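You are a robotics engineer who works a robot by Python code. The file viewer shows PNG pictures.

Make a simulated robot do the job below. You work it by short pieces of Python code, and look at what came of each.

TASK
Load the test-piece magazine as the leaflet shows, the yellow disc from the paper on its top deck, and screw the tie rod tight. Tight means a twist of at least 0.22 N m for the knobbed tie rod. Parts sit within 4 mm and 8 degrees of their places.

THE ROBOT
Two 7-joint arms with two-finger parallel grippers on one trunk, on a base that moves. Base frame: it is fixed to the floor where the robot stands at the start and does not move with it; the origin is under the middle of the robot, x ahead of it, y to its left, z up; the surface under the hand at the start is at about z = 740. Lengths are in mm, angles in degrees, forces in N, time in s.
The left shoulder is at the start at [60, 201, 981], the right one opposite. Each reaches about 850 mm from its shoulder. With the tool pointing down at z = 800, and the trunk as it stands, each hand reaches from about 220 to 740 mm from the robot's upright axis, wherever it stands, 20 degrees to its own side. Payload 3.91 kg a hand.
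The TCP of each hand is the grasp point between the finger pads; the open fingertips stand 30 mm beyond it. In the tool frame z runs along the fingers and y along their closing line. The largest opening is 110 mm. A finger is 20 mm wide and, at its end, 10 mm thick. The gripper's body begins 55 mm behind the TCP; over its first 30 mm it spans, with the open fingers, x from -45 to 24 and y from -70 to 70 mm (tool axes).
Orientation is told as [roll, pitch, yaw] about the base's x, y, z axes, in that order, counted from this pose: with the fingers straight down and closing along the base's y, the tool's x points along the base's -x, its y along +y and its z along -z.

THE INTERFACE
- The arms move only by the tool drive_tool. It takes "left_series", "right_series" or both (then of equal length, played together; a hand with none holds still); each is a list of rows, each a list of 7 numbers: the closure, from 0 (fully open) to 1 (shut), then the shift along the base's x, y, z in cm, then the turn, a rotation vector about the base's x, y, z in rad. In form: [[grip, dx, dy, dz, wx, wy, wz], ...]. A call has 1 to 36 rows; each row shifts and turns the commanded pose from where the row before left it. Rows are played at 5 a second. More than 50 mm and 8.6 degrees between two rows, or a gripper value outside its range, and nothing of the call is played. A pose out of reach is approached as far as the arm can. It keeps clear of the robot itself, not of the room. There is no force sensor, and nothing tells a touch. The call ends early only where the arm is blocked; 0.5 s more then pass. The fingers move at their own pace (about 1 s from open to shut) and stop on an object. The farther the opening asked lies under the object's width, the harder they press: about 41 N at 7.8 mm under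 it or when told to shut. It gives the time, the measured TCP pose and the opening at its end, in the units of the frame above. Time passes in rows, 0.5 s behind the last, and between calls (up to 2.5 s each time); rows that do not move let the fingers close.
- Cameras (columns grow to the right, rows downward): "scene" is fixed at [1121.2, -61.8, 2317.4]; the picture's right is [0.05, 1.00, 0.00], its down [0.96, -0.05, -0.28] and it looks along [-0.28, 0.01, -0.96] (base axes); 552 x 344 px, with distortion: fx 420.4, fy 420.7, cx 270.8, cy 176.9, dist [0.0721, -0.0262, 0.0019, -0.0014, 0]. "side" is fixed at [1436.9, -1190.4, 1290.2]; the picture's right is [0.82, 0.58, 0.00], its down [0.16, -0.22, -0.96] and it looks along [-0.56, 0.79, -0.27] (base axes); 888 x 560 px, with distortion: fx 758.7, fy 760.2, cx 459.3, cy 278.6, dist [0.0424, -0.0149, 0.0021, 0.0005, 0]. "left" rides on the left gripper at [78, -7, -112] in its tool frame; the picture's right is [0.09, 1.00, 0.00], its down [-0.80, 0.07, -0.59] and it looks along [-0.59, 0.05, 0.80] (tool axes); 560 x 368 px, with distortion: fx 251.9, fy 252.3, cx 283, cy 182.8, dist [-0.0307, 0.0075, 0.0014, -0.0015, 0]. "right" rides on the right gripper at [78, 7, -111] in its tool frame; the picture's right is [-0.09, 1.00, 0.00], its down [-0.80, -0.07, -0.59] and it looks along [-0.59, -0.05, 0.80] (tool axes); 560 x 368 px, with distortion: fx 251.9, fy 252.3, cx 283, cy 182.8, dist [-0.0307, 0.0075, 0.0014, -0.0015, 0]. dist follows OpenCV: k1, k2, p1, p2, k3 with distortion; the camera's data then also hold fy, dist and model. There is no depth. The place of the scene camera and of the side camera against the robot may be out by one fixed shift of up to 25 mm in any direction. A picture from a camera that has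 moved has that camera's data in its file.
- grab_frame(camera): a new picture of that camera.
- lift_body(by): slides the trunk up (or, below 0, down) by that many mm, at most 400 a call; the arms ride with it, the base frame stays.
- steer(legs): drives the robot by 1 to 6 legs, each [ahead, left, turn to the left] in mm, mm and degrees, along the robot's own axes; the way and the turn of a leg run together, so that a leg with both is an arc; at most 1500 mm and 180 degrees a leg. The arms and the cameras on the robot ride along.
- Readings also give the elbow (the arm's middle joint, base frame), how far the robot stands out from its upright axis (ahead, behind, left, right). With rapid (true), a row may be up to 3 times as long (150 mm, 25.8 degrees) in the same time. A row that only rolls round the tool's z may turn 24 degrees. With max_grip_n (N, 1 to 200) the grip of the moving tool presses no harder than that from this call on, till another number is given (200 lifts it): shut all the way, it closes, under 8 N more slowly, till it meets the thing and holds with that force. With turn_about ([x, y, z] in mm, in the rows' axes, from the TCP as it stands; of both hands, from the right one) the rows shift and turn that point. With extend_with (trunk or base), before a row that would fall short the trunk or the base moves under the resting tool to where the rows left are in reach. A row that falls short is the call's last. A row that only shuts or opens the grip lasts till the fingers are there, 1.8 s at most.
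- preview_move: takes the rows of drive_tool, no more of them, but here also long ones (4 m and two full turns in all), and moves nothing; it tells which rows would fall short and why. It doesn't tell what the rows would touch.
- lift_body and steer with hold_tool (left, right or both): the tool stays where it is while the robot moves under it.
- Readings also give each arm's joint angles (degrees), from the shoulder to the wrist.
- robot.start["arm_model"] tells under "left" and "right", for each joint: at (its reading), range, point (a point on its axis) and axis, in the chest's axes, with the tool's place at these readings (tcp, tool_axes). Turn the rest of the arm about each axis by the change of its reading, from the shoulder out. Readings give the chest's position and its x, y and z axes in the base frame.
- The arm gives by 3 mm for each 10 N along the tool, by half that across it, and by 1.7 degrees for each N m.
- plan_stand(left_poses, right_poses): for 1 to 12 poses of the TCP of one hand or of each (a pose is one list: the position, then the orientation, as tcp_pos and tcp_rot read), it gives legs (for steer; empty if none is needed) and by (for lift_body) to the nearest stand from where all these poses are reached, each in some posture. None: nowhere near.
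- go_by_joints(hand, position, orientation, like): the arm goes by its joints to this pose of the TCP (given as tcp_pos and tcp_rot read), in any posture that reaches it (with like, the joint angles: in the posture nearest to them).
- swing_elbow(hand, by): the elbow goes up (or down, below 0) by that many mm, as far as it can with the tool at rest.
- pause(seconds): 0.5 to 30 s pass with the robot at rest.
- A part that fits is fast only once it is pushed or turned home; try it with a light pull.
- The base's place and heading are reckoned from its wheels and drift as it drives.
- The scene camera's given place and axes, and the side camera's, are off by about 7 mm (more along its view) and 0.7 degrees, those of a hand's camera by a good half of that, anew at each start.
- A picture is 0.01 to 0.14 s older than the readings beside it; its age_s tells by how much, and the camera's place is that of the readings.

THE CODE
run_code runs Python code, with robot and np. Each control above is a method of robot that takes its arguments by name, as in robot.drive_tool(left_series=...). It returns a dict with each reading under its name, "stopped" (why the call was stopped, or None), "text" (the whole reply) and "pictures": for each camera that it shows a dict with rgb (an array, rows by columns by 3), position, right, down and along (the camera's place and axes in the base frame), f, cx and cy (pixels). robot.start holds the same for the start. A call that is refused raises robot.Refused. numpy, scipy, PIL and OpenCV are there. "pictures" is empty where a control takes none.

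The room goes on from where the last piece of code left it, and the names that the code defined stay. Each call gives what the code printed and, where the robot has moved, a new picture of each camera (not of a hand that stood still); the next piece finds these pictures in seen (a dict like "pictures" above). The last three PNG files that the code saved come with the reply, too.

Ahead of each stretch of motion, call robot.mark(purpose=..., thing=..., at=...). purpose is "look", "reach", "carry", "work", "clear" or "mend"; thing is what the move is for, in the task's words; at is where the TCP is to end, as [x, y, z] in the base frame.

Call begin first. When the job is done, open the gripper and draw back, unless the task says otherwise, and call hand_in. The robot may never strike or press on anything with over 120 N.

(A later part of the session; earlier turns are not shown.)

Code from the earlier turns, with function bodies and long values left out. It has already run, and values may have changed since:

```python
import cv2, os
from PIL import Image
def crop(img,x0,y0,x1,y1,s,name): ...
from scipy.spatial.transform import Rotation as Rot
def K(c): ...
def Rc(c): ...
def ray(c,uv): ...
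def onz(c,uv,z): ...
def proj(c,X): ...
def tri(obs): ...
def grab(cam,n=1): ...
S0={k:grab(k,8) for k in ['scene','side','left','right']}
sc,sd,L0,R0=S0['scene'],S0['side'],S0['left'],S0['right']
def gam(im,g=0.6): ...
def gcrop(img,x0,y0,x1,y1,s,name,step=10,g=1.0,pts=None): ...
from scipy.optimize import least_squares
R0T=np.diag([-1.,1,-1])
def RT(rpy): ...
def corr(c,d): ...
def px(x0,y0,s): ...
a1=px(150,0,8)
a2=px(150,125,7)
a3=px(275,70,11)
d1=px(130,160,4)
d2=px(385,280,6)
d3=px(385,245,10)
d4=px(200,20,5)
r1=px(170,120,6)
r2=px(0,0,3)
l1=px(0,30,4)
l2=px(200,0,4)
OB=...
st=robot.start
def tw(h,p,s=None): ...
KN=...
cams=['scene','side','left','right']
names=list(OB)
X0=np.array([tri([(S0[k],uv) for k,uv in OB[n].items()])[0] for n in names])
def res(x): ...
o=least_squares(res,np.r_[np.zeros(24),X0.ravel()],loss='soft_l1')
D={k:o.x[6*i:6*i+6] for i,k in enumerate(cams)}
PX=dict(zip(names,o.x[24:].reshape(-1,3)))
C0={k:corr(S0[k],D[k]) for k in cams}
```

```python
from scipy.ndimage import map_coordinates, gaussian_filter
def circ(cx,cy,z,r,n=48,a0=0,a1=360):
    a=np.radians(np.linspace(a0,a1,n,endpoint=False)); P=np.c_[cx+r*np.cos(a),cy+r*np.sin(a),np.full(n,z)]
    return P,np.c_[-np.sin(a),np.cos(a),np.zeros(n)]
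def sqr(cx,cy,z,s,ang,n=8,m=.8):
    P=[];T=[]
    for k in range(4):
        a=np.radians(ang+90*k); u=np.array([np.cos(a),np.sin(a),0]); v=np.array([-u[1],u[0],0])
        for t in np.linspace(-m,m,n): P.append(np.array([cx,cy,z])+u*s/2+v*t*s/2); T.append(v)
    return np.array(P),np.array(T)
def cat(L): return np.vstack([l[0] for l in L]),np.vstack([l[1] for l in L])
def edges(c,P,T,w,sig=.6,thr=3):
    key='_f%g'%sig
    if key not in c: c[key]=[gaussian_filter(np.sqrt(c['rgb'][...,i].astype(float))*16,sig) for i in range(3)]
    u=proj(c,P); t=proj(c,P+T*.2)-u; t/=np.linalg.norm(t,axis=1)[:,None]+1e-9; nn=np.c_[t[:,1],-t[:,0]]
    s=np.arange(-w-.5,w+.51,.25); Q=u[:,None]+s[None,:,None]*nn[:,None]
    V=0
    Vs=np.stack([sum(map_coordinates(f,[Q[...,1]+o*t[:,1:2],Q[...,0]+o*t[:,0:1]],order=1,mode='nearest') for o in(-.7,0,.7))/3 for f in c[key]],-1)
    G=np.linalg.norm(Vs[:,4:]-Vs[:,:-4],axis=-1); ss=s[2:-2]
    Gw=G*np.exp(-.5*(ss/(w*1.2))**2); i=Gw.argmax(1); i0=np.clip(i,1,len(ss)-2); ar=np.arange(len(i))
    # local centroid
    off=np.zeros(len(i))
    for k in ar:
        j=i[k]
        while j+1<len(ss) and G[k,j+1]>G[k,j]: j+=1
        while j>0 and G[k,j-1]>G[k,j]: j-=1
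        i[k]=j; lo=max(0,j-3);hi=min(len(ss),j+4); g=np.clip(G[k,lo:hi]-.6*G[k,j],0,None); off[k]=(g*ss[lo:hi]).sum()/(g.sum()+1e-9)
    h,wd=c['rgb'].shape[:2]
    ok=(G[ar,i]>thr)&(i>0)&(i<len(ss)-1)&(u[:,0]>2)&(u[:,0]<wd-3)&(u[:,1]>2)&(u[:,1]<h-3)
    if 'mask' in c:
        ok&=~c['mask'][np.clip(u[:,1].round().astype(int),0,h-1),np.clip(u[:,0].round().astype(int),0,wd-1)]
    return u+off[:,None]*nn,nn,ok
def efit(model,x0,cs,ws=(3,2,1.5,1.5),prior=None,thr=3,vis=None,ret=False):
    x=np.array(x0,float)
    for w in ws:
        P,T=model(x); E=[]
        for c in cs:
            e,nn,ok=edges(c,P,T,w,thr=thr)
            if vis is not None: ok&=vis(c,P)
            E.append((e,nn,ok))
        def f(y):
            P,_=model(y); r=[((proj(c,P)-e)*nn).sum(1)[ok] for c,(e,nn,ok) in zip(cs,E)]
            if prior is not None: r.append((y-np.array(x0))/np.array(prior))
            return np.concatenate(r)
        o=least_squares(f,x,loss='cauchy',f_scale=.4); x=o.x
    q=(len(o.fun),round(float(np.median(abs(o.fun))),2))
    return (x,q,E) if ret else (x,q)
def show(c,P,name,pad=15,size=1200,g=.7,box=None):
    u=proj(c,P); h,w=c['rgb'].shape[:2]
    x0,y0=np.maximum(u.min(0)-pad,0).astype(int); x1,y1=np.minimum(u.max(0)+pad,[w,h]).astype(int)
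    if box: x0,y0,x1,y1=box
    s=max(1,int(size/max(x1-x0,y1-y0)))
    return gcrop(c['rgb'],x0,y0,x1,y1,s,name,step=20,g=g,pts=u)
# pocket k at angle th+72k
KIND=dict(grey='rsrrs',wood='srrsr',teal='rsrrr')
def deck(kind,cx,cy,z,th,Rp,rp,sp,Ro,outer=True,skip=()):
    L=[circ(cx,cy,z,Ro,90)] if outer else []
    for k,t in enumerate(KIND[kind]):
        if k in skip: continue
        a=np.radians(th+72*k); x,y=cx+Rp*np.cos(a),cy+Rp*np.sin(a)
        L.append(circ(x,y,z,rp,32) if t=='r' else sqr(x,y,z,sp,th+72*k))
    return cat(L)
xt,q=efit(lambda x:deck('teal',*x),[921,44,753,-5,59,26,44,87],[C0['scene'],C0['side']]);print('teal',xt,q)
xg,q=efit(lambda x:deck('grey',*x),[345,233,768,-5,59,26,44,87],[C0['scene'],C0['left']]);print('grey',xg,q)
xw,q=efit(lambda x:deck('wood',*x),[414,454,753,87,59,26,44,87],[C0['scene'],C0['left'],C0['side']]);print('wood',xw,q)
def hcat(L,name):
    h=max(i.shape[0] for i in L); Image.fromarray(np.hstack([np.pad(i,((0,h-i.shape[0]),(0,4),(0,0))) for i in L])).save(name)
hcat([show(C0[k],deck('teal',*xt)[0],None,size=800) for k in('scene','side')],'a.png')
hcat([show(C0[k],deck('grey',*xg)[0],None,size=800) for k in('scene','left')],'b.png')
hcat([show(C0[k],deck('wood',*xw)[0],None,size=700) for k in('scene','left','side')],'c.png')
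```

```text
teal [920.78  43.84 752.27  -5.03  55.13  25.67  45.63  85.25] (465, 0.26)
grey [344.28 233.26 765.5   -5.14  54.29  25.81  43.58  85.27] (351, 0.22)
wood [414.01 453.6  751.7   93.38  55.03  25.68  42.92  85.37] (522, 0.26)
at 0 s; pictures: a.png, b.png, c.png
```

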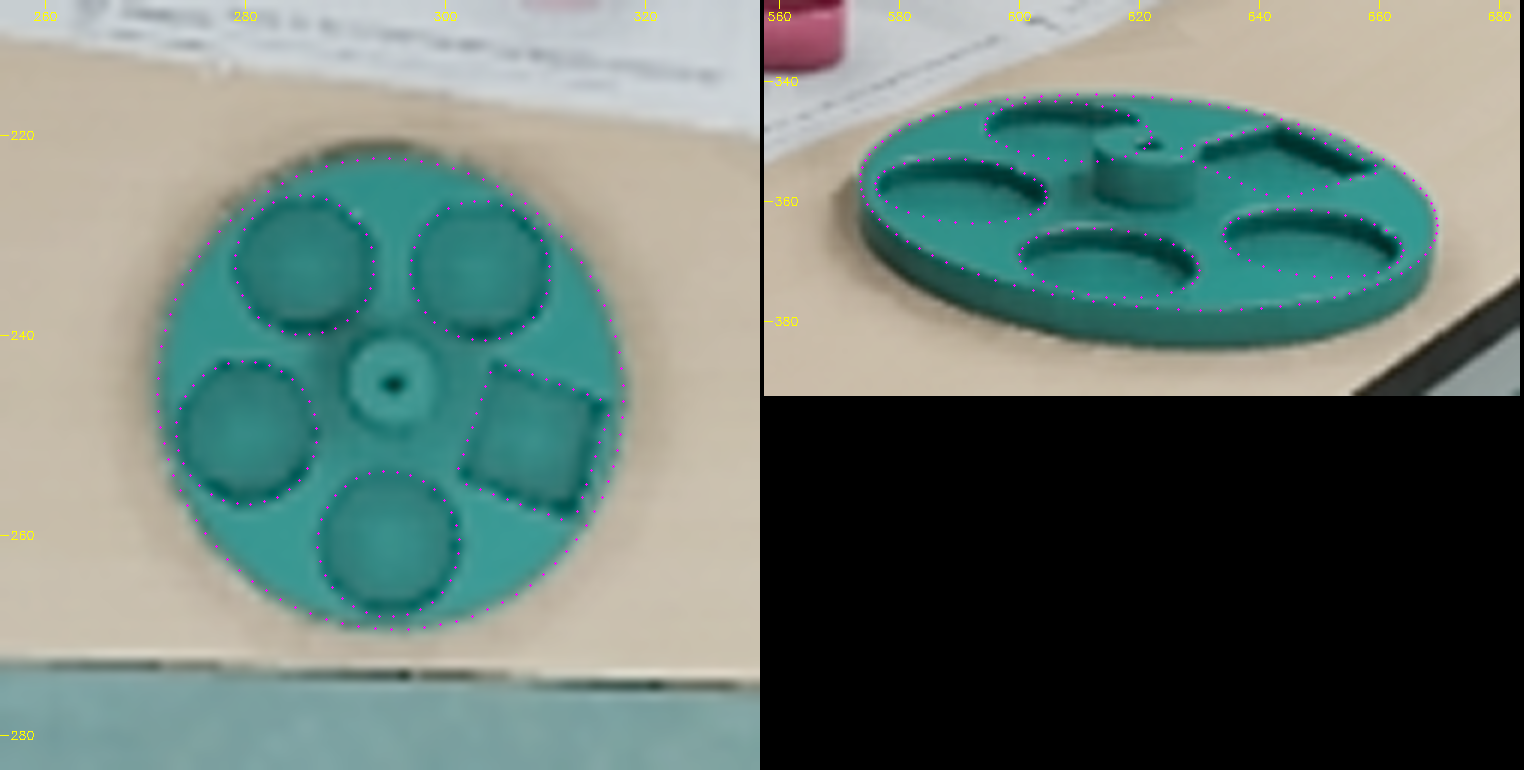

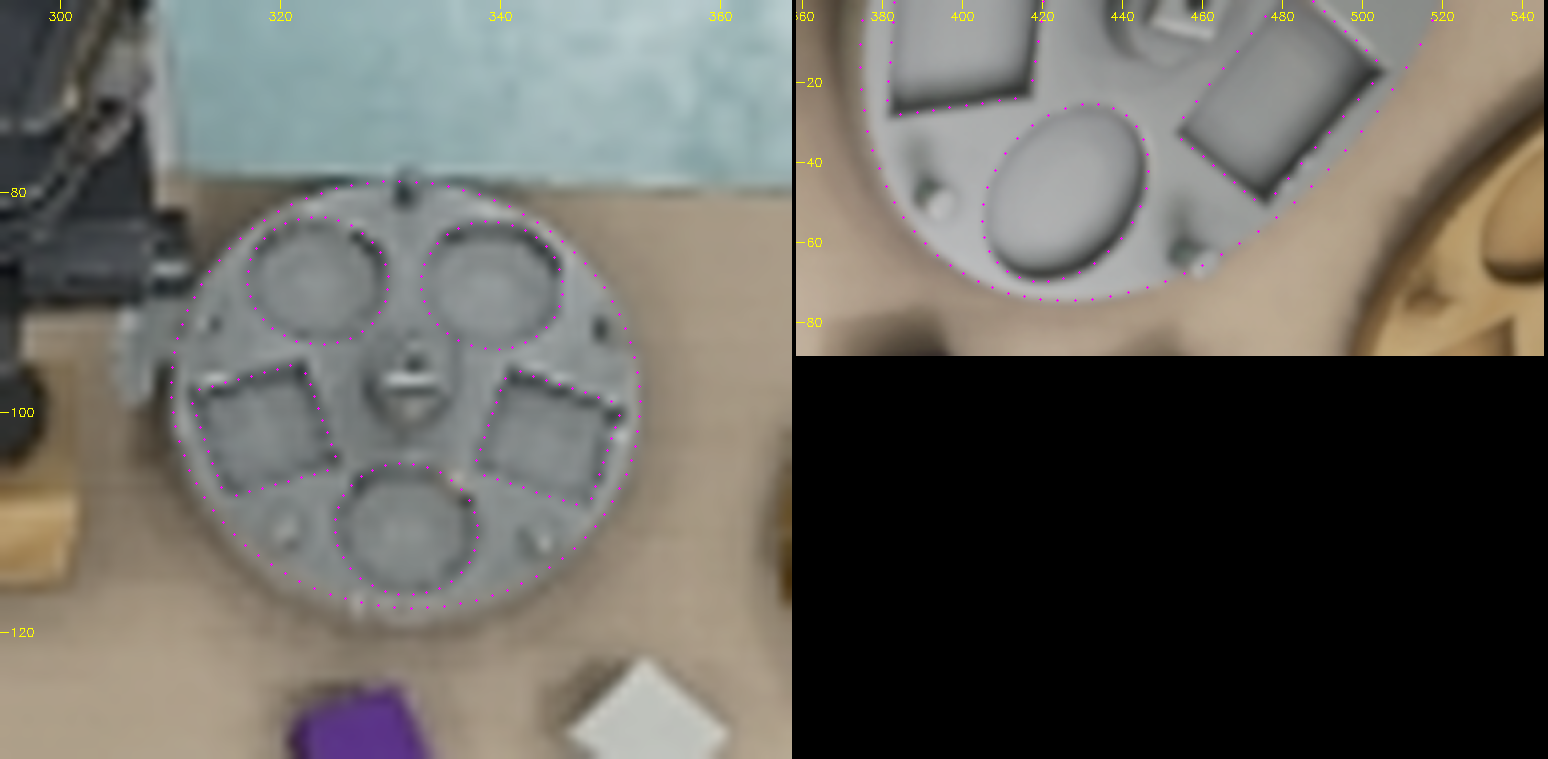

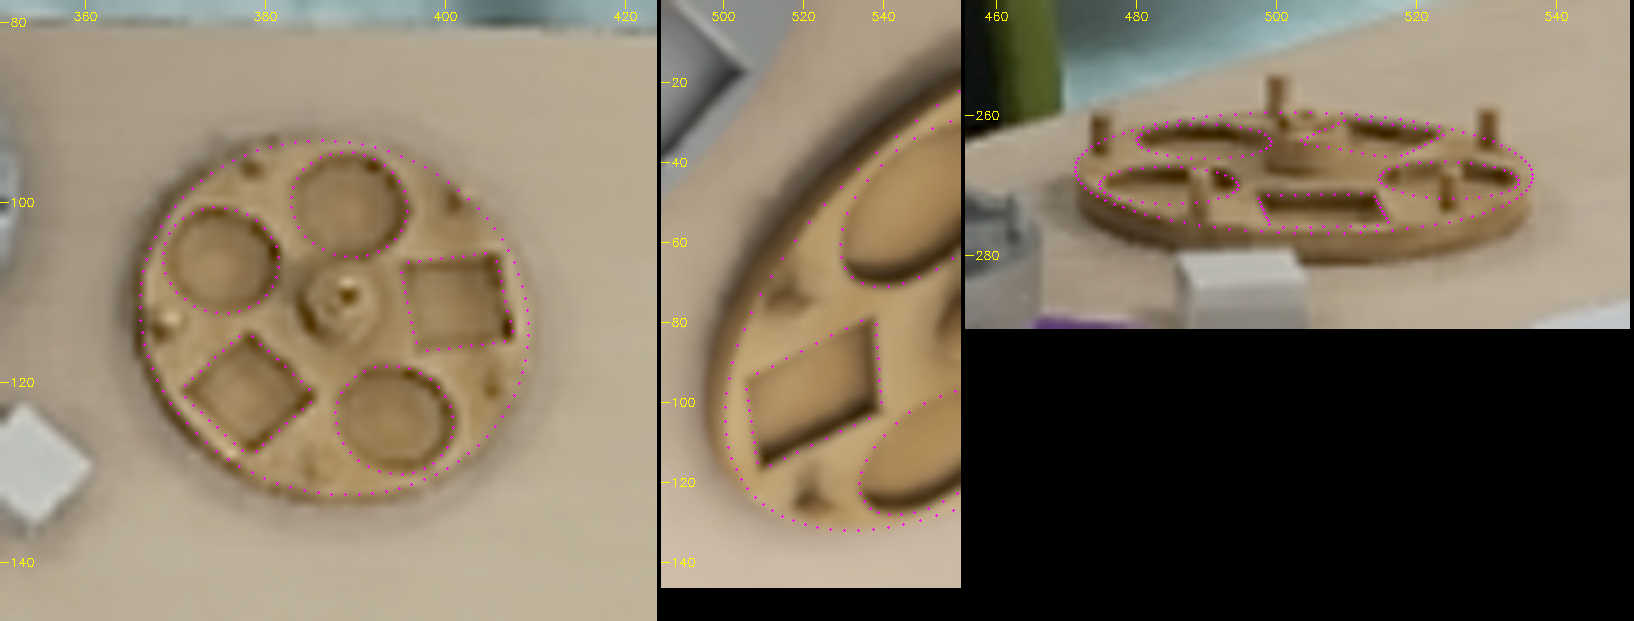

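```python
PC={}
spec=dict(greensq=('s',-4),bluesq=('s',-4),red=('s',14),purple=('s',20),white=('s',40),bluedisc=('d',0),greendisc=('d',0),yellow=('d',0),black=('d',0),orange=('d',0),silver=('c',0),orangecap=('c',0),bluecap=('c',0),greencap=('c',0),pink=('c',0))
ims=[]
for n,(t,a) in spec.items():
    cs=[C0[k] for k in OB[n]]
    if t=='s': m=lambda x:sqr(*x); x0=list(PX[n])+[40,a]
    else: m=lambda x:circ(*x); x0=list(PX[n])+[24]
    x,q=efit(m,x0,cs,ws=(1.5,1.2,1,1)); PC[n]=x; print(n,x,q)
    ims.append(np.vstack([cv2.resize(show(C0[k],m(x)[0],None,pad=7,size=240),(200,200)) for k in list(OB[n])[:3]]))
hcat(ims[:8],'a.png');hcat(ims[8:],'b.png')
for n,uv,z in [('chestcorner',a1(1395,452),815),('chestfront',a1(1285,495),815),('edge',a1(20,595),740),('edge',a1(1330,634),740),('edge',(490,83),740)]: print(n,onz(C0['scene'],uv,z))
print('TR',tri([(C0['side'],d1(912,128)),(C0['scene'],(281,59.5))]))
print('base corner',onz(C0['side'],d1(213,783),740.5), onz(C0['right'],r2(572,0),740.5), onz(C0['right'],r2(592,112),740.5))
print('chest box',onz(C0['side'],d1(58,447),815),onz(C0['side'],d1(295,503),815))
```

```text
greensq [ 604.65 -348.62  764.45   39.31   -2.47] (110, 0.14)
bluesq [ 516.36 -320.71  764.58   39.76   -4.15] (123, 0.18)
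red [ 582.86 -123.83  760.56   38.94   14.86] (76, 0.12)
purple [480.66 206.34 759.74  39.5   16.68] (71, 0.2)
white [480.18 308.15 759.75  40.44  42.02] (95, 0.17)
bluedisc [ 502.21 -393.06  760.93   24.28] (143, 0.18)
greendisc [ 535.03 -258.84  760.04   24.21] (177, 0.2)
yellow [646.09 -41.46 755.65  23.37] (126, 0.24)
black [627.76 289.26 755.65  24.64] (92, 0.16)
orange [ 253.37 -440.43  756.41   24.18] (99, 0.18)
silver [ 566.56 -404.67  766.01   23.49] (126, 0.21)
orangecap [ 620.45 -288.93  765.7    20.8 ] (175, 0.19)
bluecap [560.15   7.76 761.05  22.35] (134, 0.18)
greencap [608.5  153.39 760.63  22.35] (139, 0.2)
pink [754.48 120.26 760.96  22.75] (96, 0.16)
chestcorner [183.2  211.36 815.  ]
chestfront [203.92 154.59 815.  ]
edge [ 182.53 -491.58  740.  ]
edge [240.45 181.91 740.  ]
edge [304.7  885.45 740.  ]
TR (array([ 302.46,   27.24, 1000.91]), [array([0.1, 0. ]), array([-0., -0.])])
base corner [ 226.89 -385.57  740.5 ] [ 254.   -392.87  740.5 ] [ 295.35 -396.21  740.5 ]
chest box [-113.19 -234.63  815.  ] [  87.89 -227.92  815.  ]
at 0 s; pictures: a.png, b.png
```

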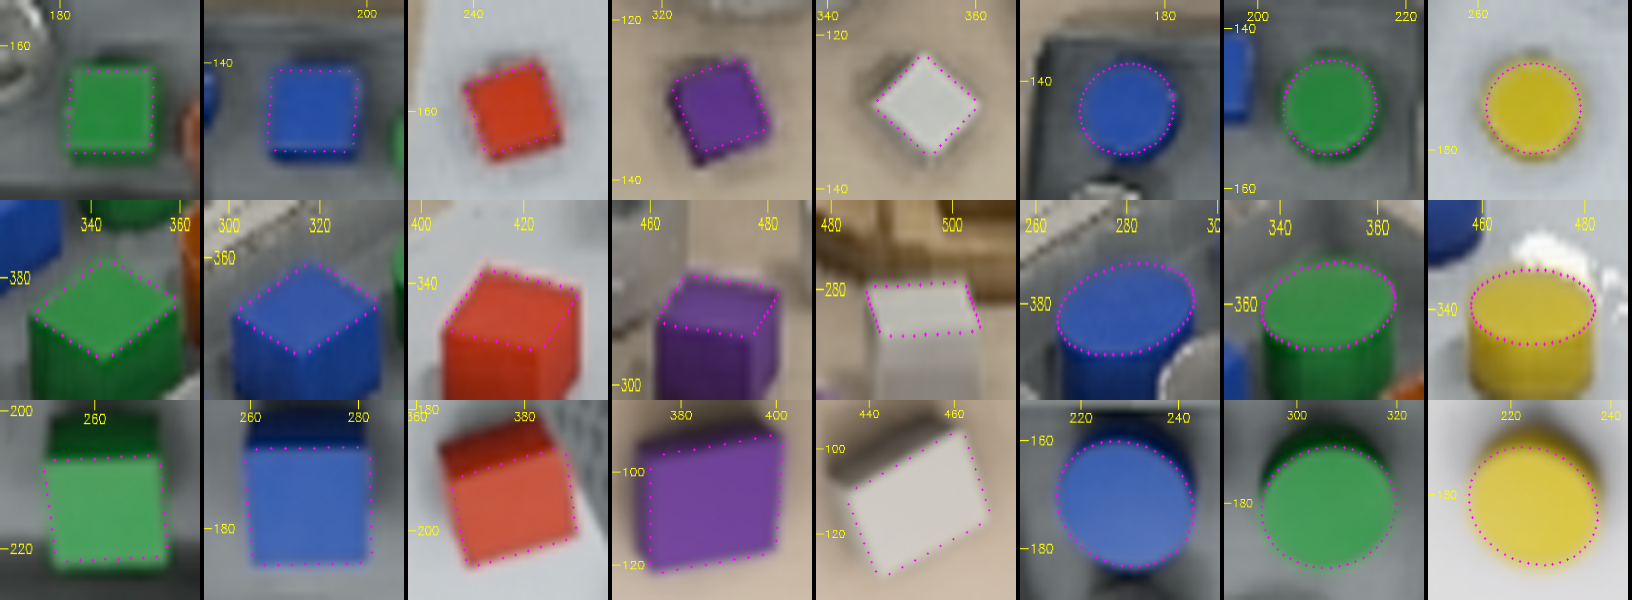

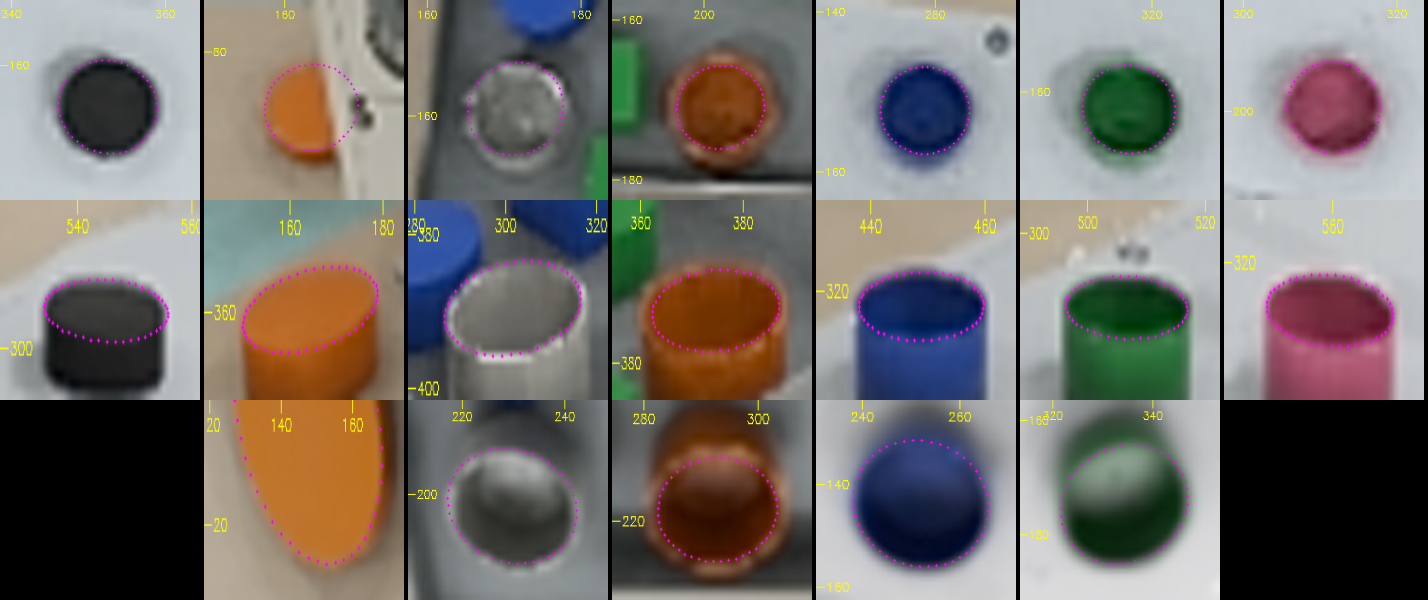

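```python
ST=dict(robot.start); LOG=[]
def upd(r):
    for k,v in r.items():
        if k!='pictures': ST[k]=v
    return r
def pose(h): return np.array(ST[h+'_tcp_pos'],float),np.array(ST[h+'_tcp_rot'],float)
def tipof(p,rpy): return np.array(p)+30*RT(rpy)[:,2]
def tcpof(t,rpy): return np.array(t,float)-30*RT(rpy)[:,2]
CMD={h:dict(p=pose(h)[0],rpy=np.array([0,0,pose(h)[1][2]]),gap=110.) for h in('left','right')}
def W(t=None,yaw=None,pitch=None,gap=None,r=40,v=None,roll=None): return dict(t=t,yaw=yaw,pitch=pitch,gap=gap,r=r,v=v,roll=roll)
def plan(h,wps,v=44,w=8.0,acc=.4):
    """waypoints are fingertip-centre points; returns list of 7-vectors (tip xyz, rpy, gap)"""
    c=CMD[h]; Q=[np.r_[tipof(c['p'],c['rpy']),c['rpy'],c['gap']]]; V=[];Rr=[0]
    for a in wps:
        q=Q[-1].copy()
        if a['t'] is not None: q[:3]=a['t']
        for k,i in(('roll',3),('pitch',4),('yaw',5),('gap',6)):
            if a[k] is not None: q[i]=a[k]
        Q.append(q);V.append(a['v'] or v);Rr.append(a['r'])
    n=len(Q); Ls=[max(np.linalg.norm(Q[i+1][:3]-Q[i][:3]),1e-6) for i in range(n-1)]
    pts=[Q[0]];vs=[]
    def line(b,vv):
        a=pts[-1]
        for s in np.linspace(0,1,31)[1:]: pts.append(a+(b-a)*s); vs.append(vv)
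    for i in range(1,n):
        if i==n-1: line(Q[i],V[i-1]); break
        fa=min(Rr[i]/Ls[i-1],.5 if i>1 else .9); fb=min(Rr[i]/Ls[i],.5 if i<n-2 else .9)
        A=Q[i]+(Q[i-1]-Q[i])*fa; B=Q[i]+(Q[i+1]-Q[i])*fb
        line(A,V[i-1])
        for s in np.linspace(0,1,31)[1:]: pts.append((1-s)**2*A+2*s*(1-s)*Q[i]+s*s*B); vs.append(V[i-1]*(1-s)+V[i]*s)
    pts=np.array(pts); d=np.diff(pts,axis=0); vs=np.array(vs,float)
    dl=np.linalg.norm(d[:,:3],axis=1); da=np.linalg.norm(d[:,3:6],axis=1)
    u=np.maximum(np.maximum(dl/v,da/w),np.maximum(abs(d[:,6])/40,1e-9))   # rows at full speed
    cap=np.minimum(1,u/np.maximum(dl/vs,1e-12))
    sp=np.r_[0,np.minimum(cap[:-1],cap[1:]),0]
    for i in range(len(u)): sp[i+1]=min(sp[i+1],np.sqrt(sp[i]**2+2*acc*u[i]))
    for i in range(len(u)-1,-1,-1): sp[i]=min(sp[i],np.sqrt(sp[i+1]**2+2*acc*u[i]))
    T=np.r_[0,np.cumsum(2*u/np.maximum(sp[:-1]+sp[1:],1e-9))]; N=max(1,int(np.ceil(T[-1])))
    return [np.array([np.interp(t,T,pts[:,k]) for k in range(7)]) for t in np.linspace(0,T[-1],N+1)[1:]]
def torows(h,L):
    p=CMD[h]['p'];R=RT(CMD[h]['rpy']);rows=[]
    for q in L:
        p2=tcpof(q[:3],q[3:6]);R2=RT(q[3:6])
        rows.append([float(np.clip(1-q[6]/110,0,1))]+list((p2-p)/10)+list(Rot.from_matrix(R2@R.T).as_rotvec())); p,R=p2,R2
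    return [[float(x) for x in r] for r in rows]
def cur(h): c=CMD[h]; return np.r_[tipof(c['p'],c['rpy']),c['rpy'],c['gap']]
def rep(h):
    p,r=pose(h); c=CMD[h]
    print(h,'tip',tipof(p,r),'rpy',r,'gap',ST[h+'_finger_gap'],'| meas-cmd',p-c['p'],np.degrees(Rot.from_matrix(RT(r)@RT(c['rpy']).T).as_rotvec()),'\n   j',ST[h+'_joint angles'],'elbow',ST[h+'_elbow'],'chest z',ST['chest position'][2],'t',ST['time'])
def run(left=None,right=None,**kw):
    Ls={h:list(L) for h,L in(('left',left),('right',right)) if L is not None}; N=max(len(L) for L in Ls.values())
    for L in Ls.values(): L+= [L[-1]]*(N-len(L))
    k=int(np.ceil(N/36)); cuts=np.linspace(0,N,k+1).astype(int)
    for a,b in zip(cuts[:-1],cuts[1:]):
        r=upd(robot.drive_tool(**{h+'_series':torows(h,L[a:b]) for h,L in Ls.items()},**kw))
        for h,L in Ls.items(): q=L[b-1]; CMD[h]=dict(p=tcpof(q[:3],q[3:6]),rpy=q[3:6].copy(),gap=q[6])
        if r['stopped']:
            print('STOPPED',r['stopped'],r['text']); [rep(h) for h in Ls]; raise RuntimeError('stopped')
    for h in Ls: rep(h)
    return r
def prev(left=None,right=None):
    for h,L in(('left',left),('right',right)):
        if L is not None:
            k=int(np.ceil(len(L)/36)); L2=L[::-1][::k][::-1]
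            print(h,len(L),'rows:',robot.preview_move(**{h+'_series':torows(h,L2)})['text'][:600])
def mark(p,th,L): q=L[-1]; robot.mark(purpose=p,thing=th,at=[round(float(x),1) for x in tcpof(q[:3],q[3:6])])
# leaflet clearance
LF=np.array([[270.8,-390.9,1005],[302.5,27.5,1004],[456,11.5,745],[420,-404,745]])
uu,vv=np.meshgrid(np.linspace(0,1,43),np.linspace(0,1,31));uu=uu.reshape(-1,1);vv=vv.reshape(-1,1)
LFP=(LF[0]*(1-uu)+LF[1]*uu)*(1-vv)+(LF[3]*(1-uu)+LF[2]*uu)*vv
def segd(a,b,P):
    t=np.clip((P-a)@(b-a)/((b-a)@(b-a)),0,1); return np.linalg.norm(P-a-t[:,None]*(b-a),axis=1).min()
def boxd(P,lo,hi): return np.linalg.norm(np.maximum(np.maximum(np.array(lo)-P,P-np.array(hi)),0),axis=1).min()
def clear(h,L,cz=None,base=(0,0,0),sw=(0,20,40)):
    cz=cz or ST['chest position'][2]; sg=1 if h=='left' else -1
    S=np.r_[np.array(base[:2])+Rot.from_euler('z',base[2],degrees=True).apply([60,201*sg,0])[:2],cz]; out=[]
    for q in L:
        R=RT(q[3:6]);p=tcpof(q[:3],q[3:6]);Wr=p-205*R[:,2];Pl=(LFP-p)@R
        g=min(boxd(Pl,(-12,-q[6]/2-18,-55),(12,q[6]/2+18,30)),boxd(Pl,(-47,-78,-100),(30,78,-50)),boxd(Pl,(30,-30,-140),(103,30,-88)),segd(p-90*R[:,2],Wr,LFP)-58)
        d=np.linalg.norm(Wr-S);e=(Wr-S)/d;a=min((d*d+338**2-312**2)/2/d,338);hh=np.sqrt(338**2-a*a)
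        up=np.array([0,0,1.])-e*e[2];up/=np.linalg.norm(up);o=np.cross(up,e)*sg
        m=1e9
        for s in np.radians(sw):
            E=S+a*e+hh*(up*np.cos(s)+o*np.sin(s)); m=min(m,segd(S,E,LFP)-58,segd(E,Wr,LFP)-48)
        out.append((g,m,d))
    out=np.array(out); print(h,'leaflet clearance hand %.0f (row %d) arm %.0f (row %d); shoulder-wrist %.0f..%.0f; rows %d'%(out[:,0].min(),out[:,0].argmin(),out[:,1].min(),out[:,1].argmin(),out[:,2].min(),out[:,2].max(),len(L)))
for k in('left','right'): print(k,S0[k]['position'])
for nm,o_ in dict(rim_far=[(C0['right'],r1(600,660))],rim_near=[(C0['right'],r1(600,203))],rim_l=[(C0['right'],r1(220,450))],rim_r=[(C0['right'],r1(965,450))],far2=[(C0['left'],l1(300,597))],far3=[(C0['scene'],a2(280,392))]).items(): print(nm,[onz(*o_[0],z) for z in(760,765)])
print(onz(C0['side'],d1(960,920),760),onz(C0['side'],d1(960,920),765))
L=plan('right',[W((480,-320,960),gap=80),W((600,-349,810),yaw=-2.5,gap=50)])
clear('right',L);clear('right',L,cz=1081);prev(right=L)
print(robot.plan_stand(left_poses=[[921,44,785,0,0,-10]])['text'])
print(robot.plan_stand(left_poses=[[908,46,782,0,-25,-10]])['text'])
```

```text
left [ 363.7   40.9 1129.3]
right [ 266.4 -276.8 1137.4]
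rim_far [array([ 653.05, -340.1 ,  760.  ]), array([ 647.76, -339.27,  765.  ])]
rim_near [array([ 471.99, -318.28,  760.  ]), array([ 469.18, -317.75,  765.  ])]
rim_l [array([ 548.52, -446.93,  760.  ]), array([ 544.66, -444.65,  765.  ])]
rim_r [array([ 570.09, -215.03,  760.  ]), array([ 565.93, -215.91,  765.  ])]
far2 [array([ 659.01, -313.07,  760.  ]), array([ 654.94, -308.2 ,  765.  ])]
far3 [array([ 654.02, -337.65,  760.  ]), array([ 655.47, -336.74,  765.  ])]
[ 647.12 -332.38  760.  ] [ 654.61 -340.54  765.  ]
right leaflet clearance hand 42 (row 0) arm 39 (row 10); shoulder-wrist 391..564; rows 11
right leaflet clearance hand 42 (row 0) arm 94 (row 10); shoulder-wrist 338..561; rows 11
right 11 rows: every row is in reach
legs: [[150.0, 0.0, 0.0], [0.0, 0.0, -60.0]]
by: -200.0
legs: [[150.0, 0.0, 0.0], [0.0, 0.0, -60.0]]
by: -200.0
at 0 s; pictures: scene, side
```

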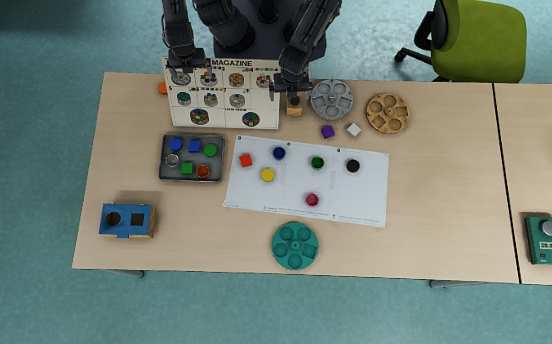

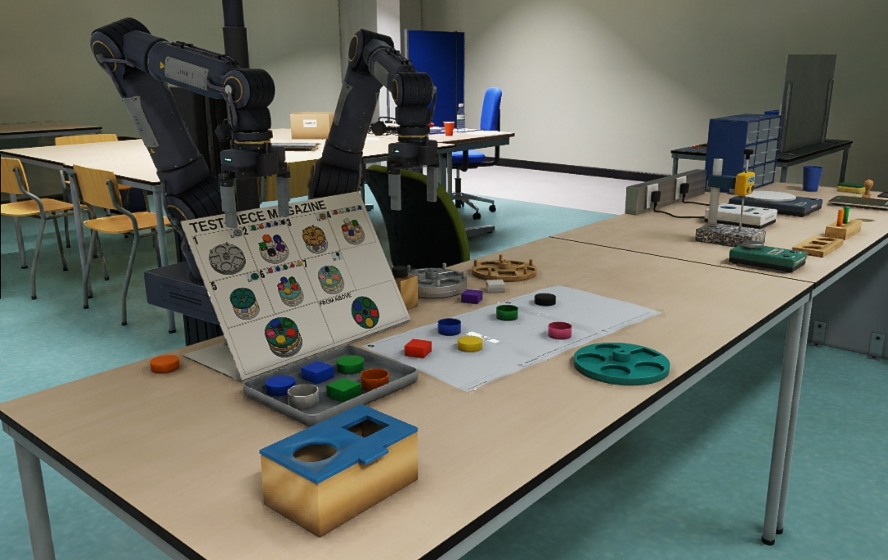

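```python
VIEWS=[dict(h=h,c={k:v for k,v in S0[h].items() if k!='all'},p=pose(h)[0],rpy=pose(h)[1],gap=110.,tag='start') for h in('left','right')]
def look(h,tag,n=4):
    c=grab(h,n); c.pop('all'); v=dict(h=h,c=c,p=pose(h)[0],rpy=pose(h)[1],gap=ST[h+'_finger_gap'],tag=tag,cmd=dict(CMD[h])); VIEWS.append(v); return v
robot.mark(purpose='reach',thing='blue cap',at=[560,8,825])
r=upd(robot.lift_body(by=100)); print(r['text'])
for h in CMD: CMD[h]['p']=CMD[h]['p']+[0,0,100]; rep(h); v=look(h,'up'); print((v['c']['position']-v['p'])@RT(v['rpy']))
L=plan('left',[W((560,8,795),yaw=-41,gap=62)])
clear('left',L); r=run(left=L); print(r['text'])
v=look('left','bluecap_hover'); print((v['c']['position']-v['p'])@RT(v['rpy']))
c=corr(v['c'],D['left']); x,q=efit(lambda x:circ(x[0],x[1],761,x[2]),[560,8,23],[c],ws=(5,3,2,2)); print(x,q)
show(c,circ(x[0],x[1],761,x[2])[0],'a.png',pad=70)
```

```text
time: 1.8
left_tcp_pos: [443.0, 46.5, 1115.2]
left_tcp_rot: [0.1, 0.1, 0.2]
left_finger_gap: 109.8
left_joint angles: [-36.7, 28.1, -8.5, 85.4, -13.8, 77.1, 33.2]
left_elbow: [188.5, 216.3, 1390.7]
right_tcp_pos: [345.2, -283.2, 1124.2]
right_tcp_rot: [0.1, 0.1, 0.1]
right_finger_gap: 110.0
right_joint angles: [0.3, -3.4, 2.2, 106.9, -20.3, 78.0, 6.4]
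right_elbow: [40.7, -316.2, 1395.8]
trunk travel left (down, up): [-525.0, 65.0]
robot x, y, heading: [0.9, 0.9, -0.0]
stands out: [496.0, 287.0, 298.0, 381.0]
chest position: [2.7, -1.5, 1078.2]
chest axes: [[1.0, 0.0, -0.0014], [0.0, 1.0, 0.0006], [0.0014, -0.0006, 1.0]]
left tip [ 442.95   46.55 1085.2 ] rpy [0.1 0.1 0.2] gap 109.8 | meas-cmd [ 0.6 -1.2 -0.3] [ 0.1  0.1 -0. ] 
   j [-36.7, 28.1, -8.5, 85.4, -13.8, 77.1, 33.2] elbow [188.5, 216.3, 1390.7] chest z 1078.2 t 1.8
[  77.81   -5.03 -112.07]
right tip [ 345.15 -283.15 1094.2 ] rpy [0.1 0.1 0.1] gap 110.0 | meas-cmd [ 0.3  0.6 -0.6] [ 0.1  0.1 -0. ] 
   j [0.3, -3.4, 2.2, 106.9, -20.3, 78.0, 6.4] elbow [40.7, -316.2, 1395.8] chest z 1078.2 t 1.8
[  76.98    6.83 -112.15]
left leaflet clearance hand 82 (row 9) arm 148 (row 9); shoulder-wrist 474..538; rows 10
left tip [560.83   7.2  794.8 ] rpy [ -0.1   0.1 -41.2] gap 61.7 | meas-cmd [ 0.9 -0.8 -0.2] [-0.01  0.14 -0.2 ] 
   j [-19.1, 69.0, -1.4, 68.9, -22.9, 51.0, -6.7] elbow [359.5, 144.8, 1228.6] chest z 1078.2 t 5.3
time: 5.3
left_tcp_pos: [560.9, 7.2, 824.8]
left_tcp_rot: [-0.1, 0.1, -41.2]
left_finger_gap: 61.7
left_joint angles: [-19.1, 69.0, -1.4, 68.9, -22.9, 51.0, -6.7]
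left_elbow: [359.5, 144.8, 1228.6]
right_tcp_pos: [345.2, -283.3, 1124.6]
right_tcp_rot: [0.1, 0.0, 0.1]
right_finger_gap: 110.0
right_joint angles: [0.3, -3.5, 2.2, 106.9, -20.3, 78.1, 6.4]
right_elbow: [39.5, -316.8, 1393.3]
left joints allow a turn about the tool's z of: [180.0, -220.0]
trunk travel left (down, up): [-525.0, 65.0]
robot x, y, heading: [0.9, 0.9, -0.0]
stands out: [616.0, 287.0, 290.0, 382.0]
chest position: [3.1, -1.6, 1078.2]
chest axes: [[1.0, 0.0, -0.0019], [0.0, 1.0, 0.0008], [0.0019, -0.0008, 1.0]]
[  79.26   -8.41 -112.15]
[560.65   8.12  22.53] (48, 0.2)
at 5 s; pictures: scene, right, left, side, a.png
```

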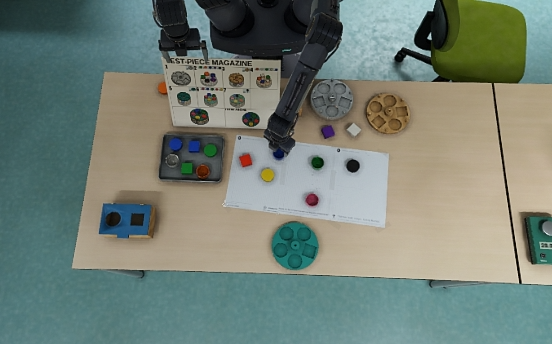

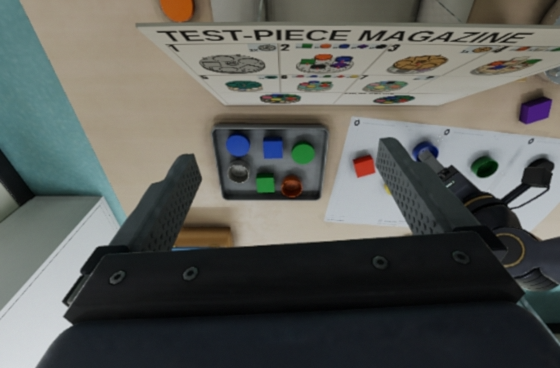

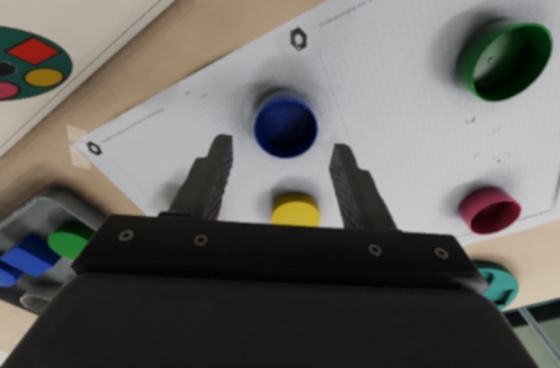

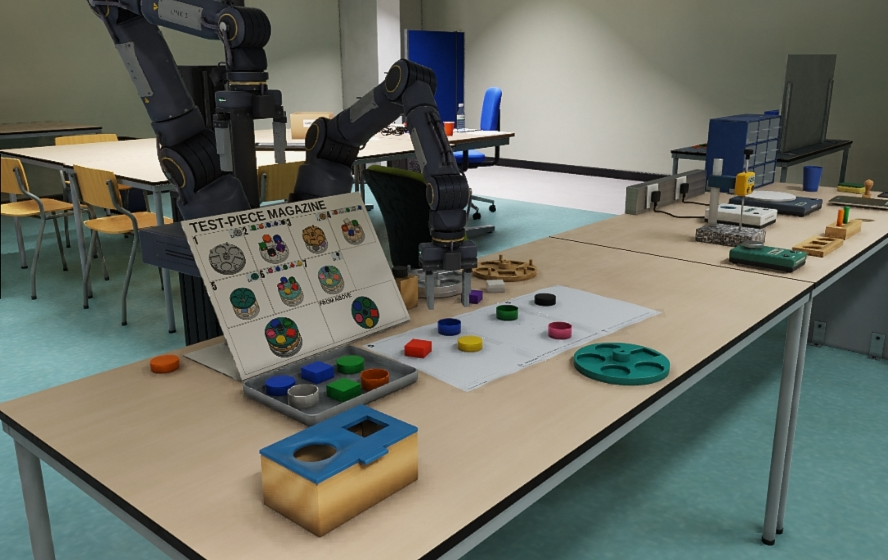

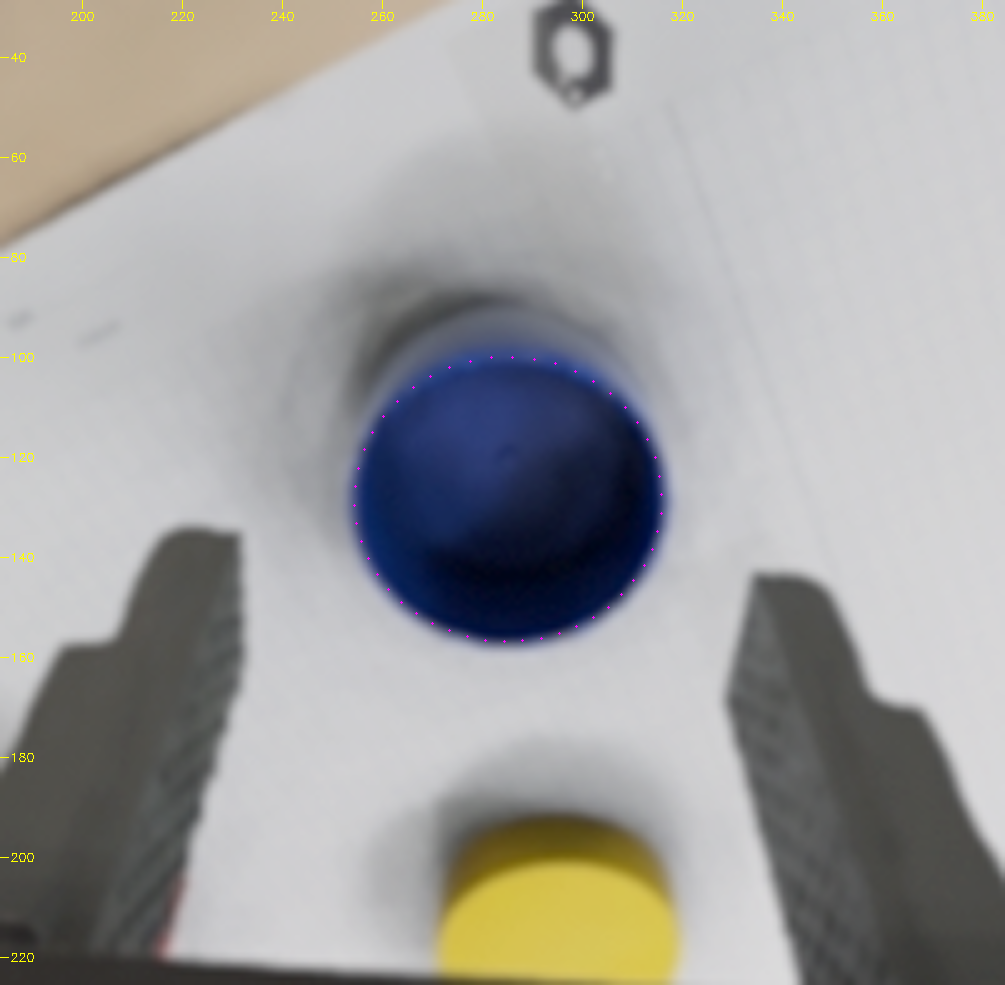

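```python
MT={}
for h in('left','right'):
    R=RT(robot.start[h+'_tcp_rot']); MT[h]=dict(p=(C0[h]['position']-np.array(robot.start[h+'_tcp_pos']))@R,R=Rc(C0[h])@R); print(h,MT[h])
def camat(v,p=None,rpy=None,m=None):
    m=m or MT[v['h']]; cm=v.get('cmd') or dict(p=v['p'],rpy=v['rpy'])
    p=cm['p'] if p is None else p; R=RT(cm['rpy'] if rpy is None else rpy)
    c=dict(v['c']); c['position']=p+R@m['p']; c['right'],c['down'],c['along']=m['R']@R.T; return c
c=camat(v); x,q=efit(lambda x:circ(x[0],x[1],761,x[2]),[560,8,23],[c],ws=(5,3,2,2)); print(x,q)
def hold(h,gap,n=1):
    q=cur(h); q[6]=gap; return [q.copy() for i in range(n)]
MAG=np.array([344.5,233.3,765.7,-5.1])
def pocket(k,m=None):
    m=MAG if m is None else m; a=np.radians(m[3]+72*k); return m[:2]+55*np.array([np.cos(a),np.sin(a)])
L=plan('left',[W((x[0],x[1],751.5),gap=58,v=25)]); mark('reach','blue cap',L)
q=L[-1].copy(); q[6]=0
run(left=L+[q],max_grip_n=15)
v=look('left','bluecap_grip')
show(camat(v),circ(x[0],x[1],761,x[2])[0],'a.png',pad=70)
```

```text
left {'p': array([  79.74,   -5.64, -108.76]), 'R': array([[ 0.09,  1.  ,  0.  ],
       [-0.8 ,  0.07, -0.6 ],
       [-0.6 ,  0.05,  0.8 ]])}
right {'p': array([  79.7 ,    4.62, -102.32]), 'R': array([[-0.09,  1.  , -0.01],
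       [-0.8 , -0.08, -0.59],
       [-0.59, -0.05,  0.81]])}
[561.83   9.35  22.76] (48, 0.2)
left tip [561.8   10.12 752.7 ] rpy [  0.3   0.  -41.3] gap 47.1 | meas-cmd [-0.13  0.65  1.2 ] [ 0.23 -0.2  -0.3 ] 
   j [-17.9, 74.1, -2.3, 67.1, -23.7, 47.2, -6.7] elbow [367.8, 139.2, 1200.3] chest z 1078.3 t 8.3
at 8 s; pictures: scene, left, side, a.png
```

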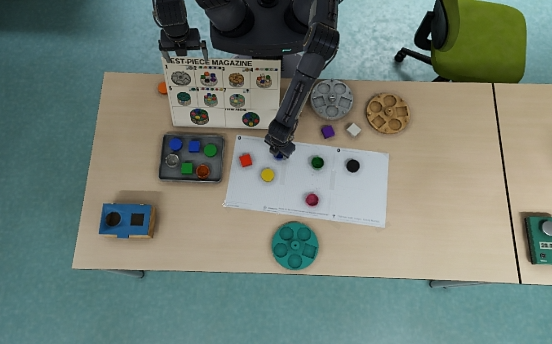

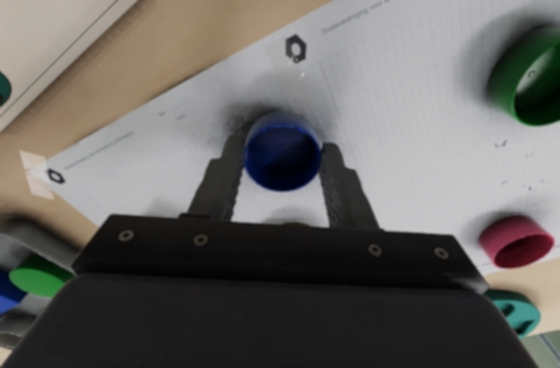

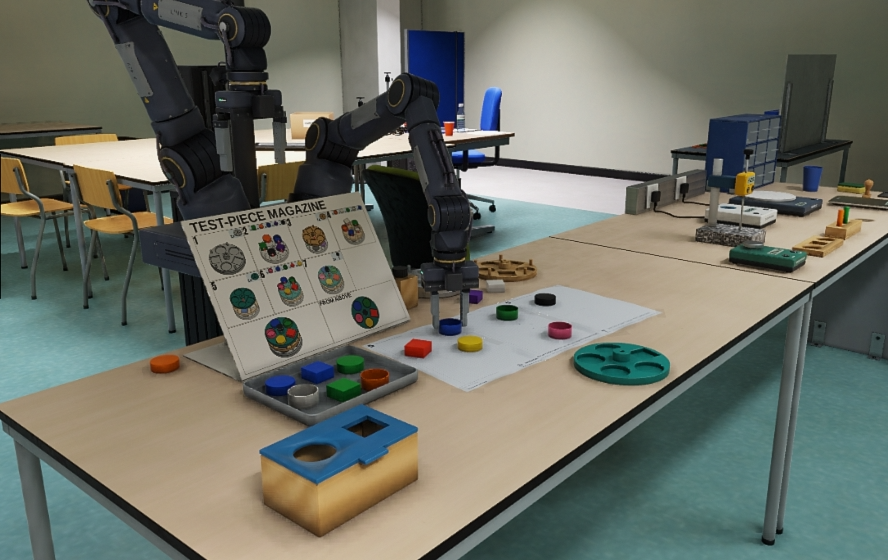

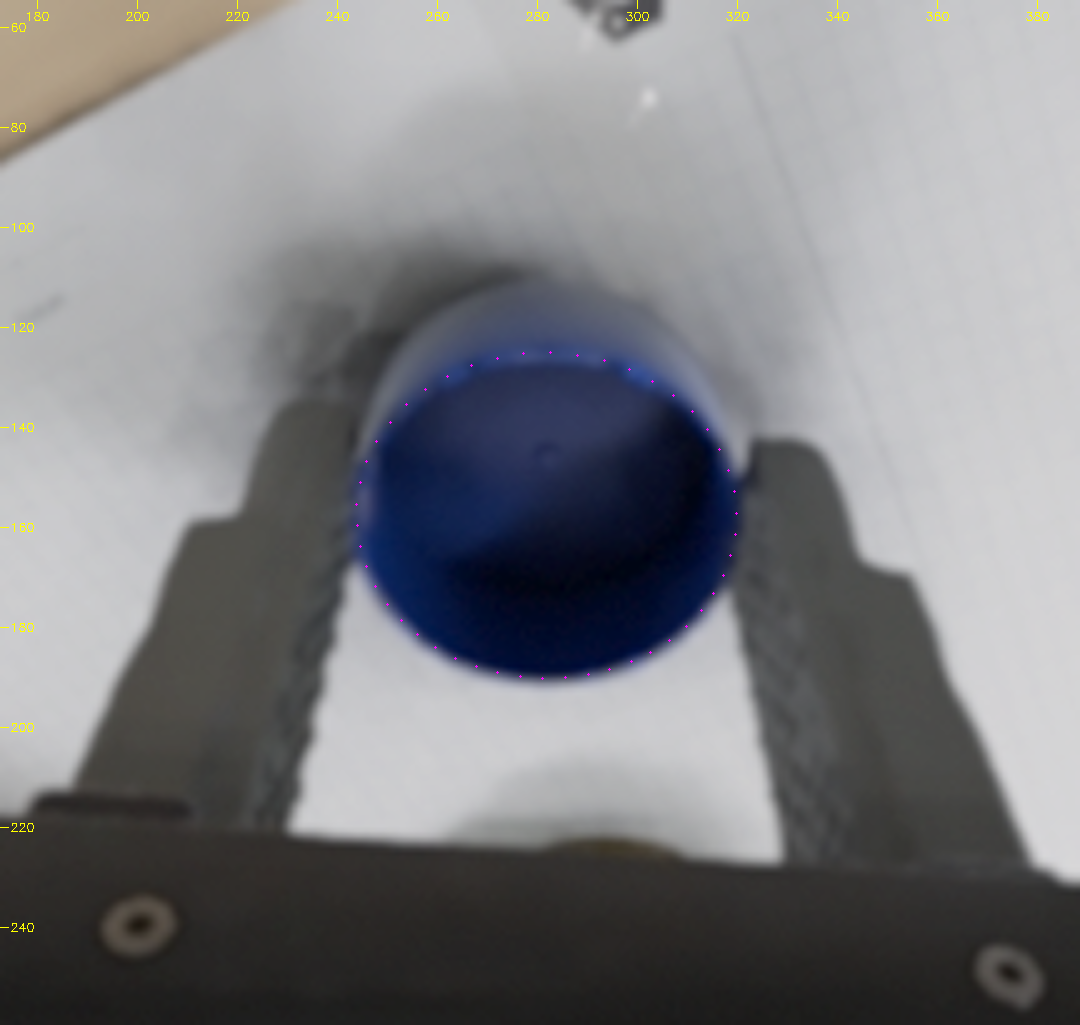

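```python
t0=cur('left')[:3]; pk=pocket(2)
L=plan('left',[W(t0+[0,0,65],r=45),W((450,190,830),r=80),W((pk[0],pk[1],802))]); clear('left',L); mark('carry','blue cap',L)
run(left=L)
v=look('left','k2_hover'); c=camat(v)
show(c,deck('grey',*MAG,55,25.6,43.3,85)[0],'a.png',pad=20,size=1400)
```

```text
left leaflet clearance hand 72 (row 4) arm 133 (row 0); shoulder-wrist 256..544; rows 13
left tip [303.46 271.23 803.2 ] rpy [  0.    0.1 -41.3] gap 47.1 | meas-cmd [0.45 1.74 1.2 ] [ 0.07  0.08 -0.3 ] 
   j [-1.0, 33.3, -21.5, 134.1, -41.6, 11.5, -17.4] elbow [246.4, 293.6, 1343.8] chest z 1077.8 t 11.4
at 11 s; pictures: scene, left, side, a.png
```

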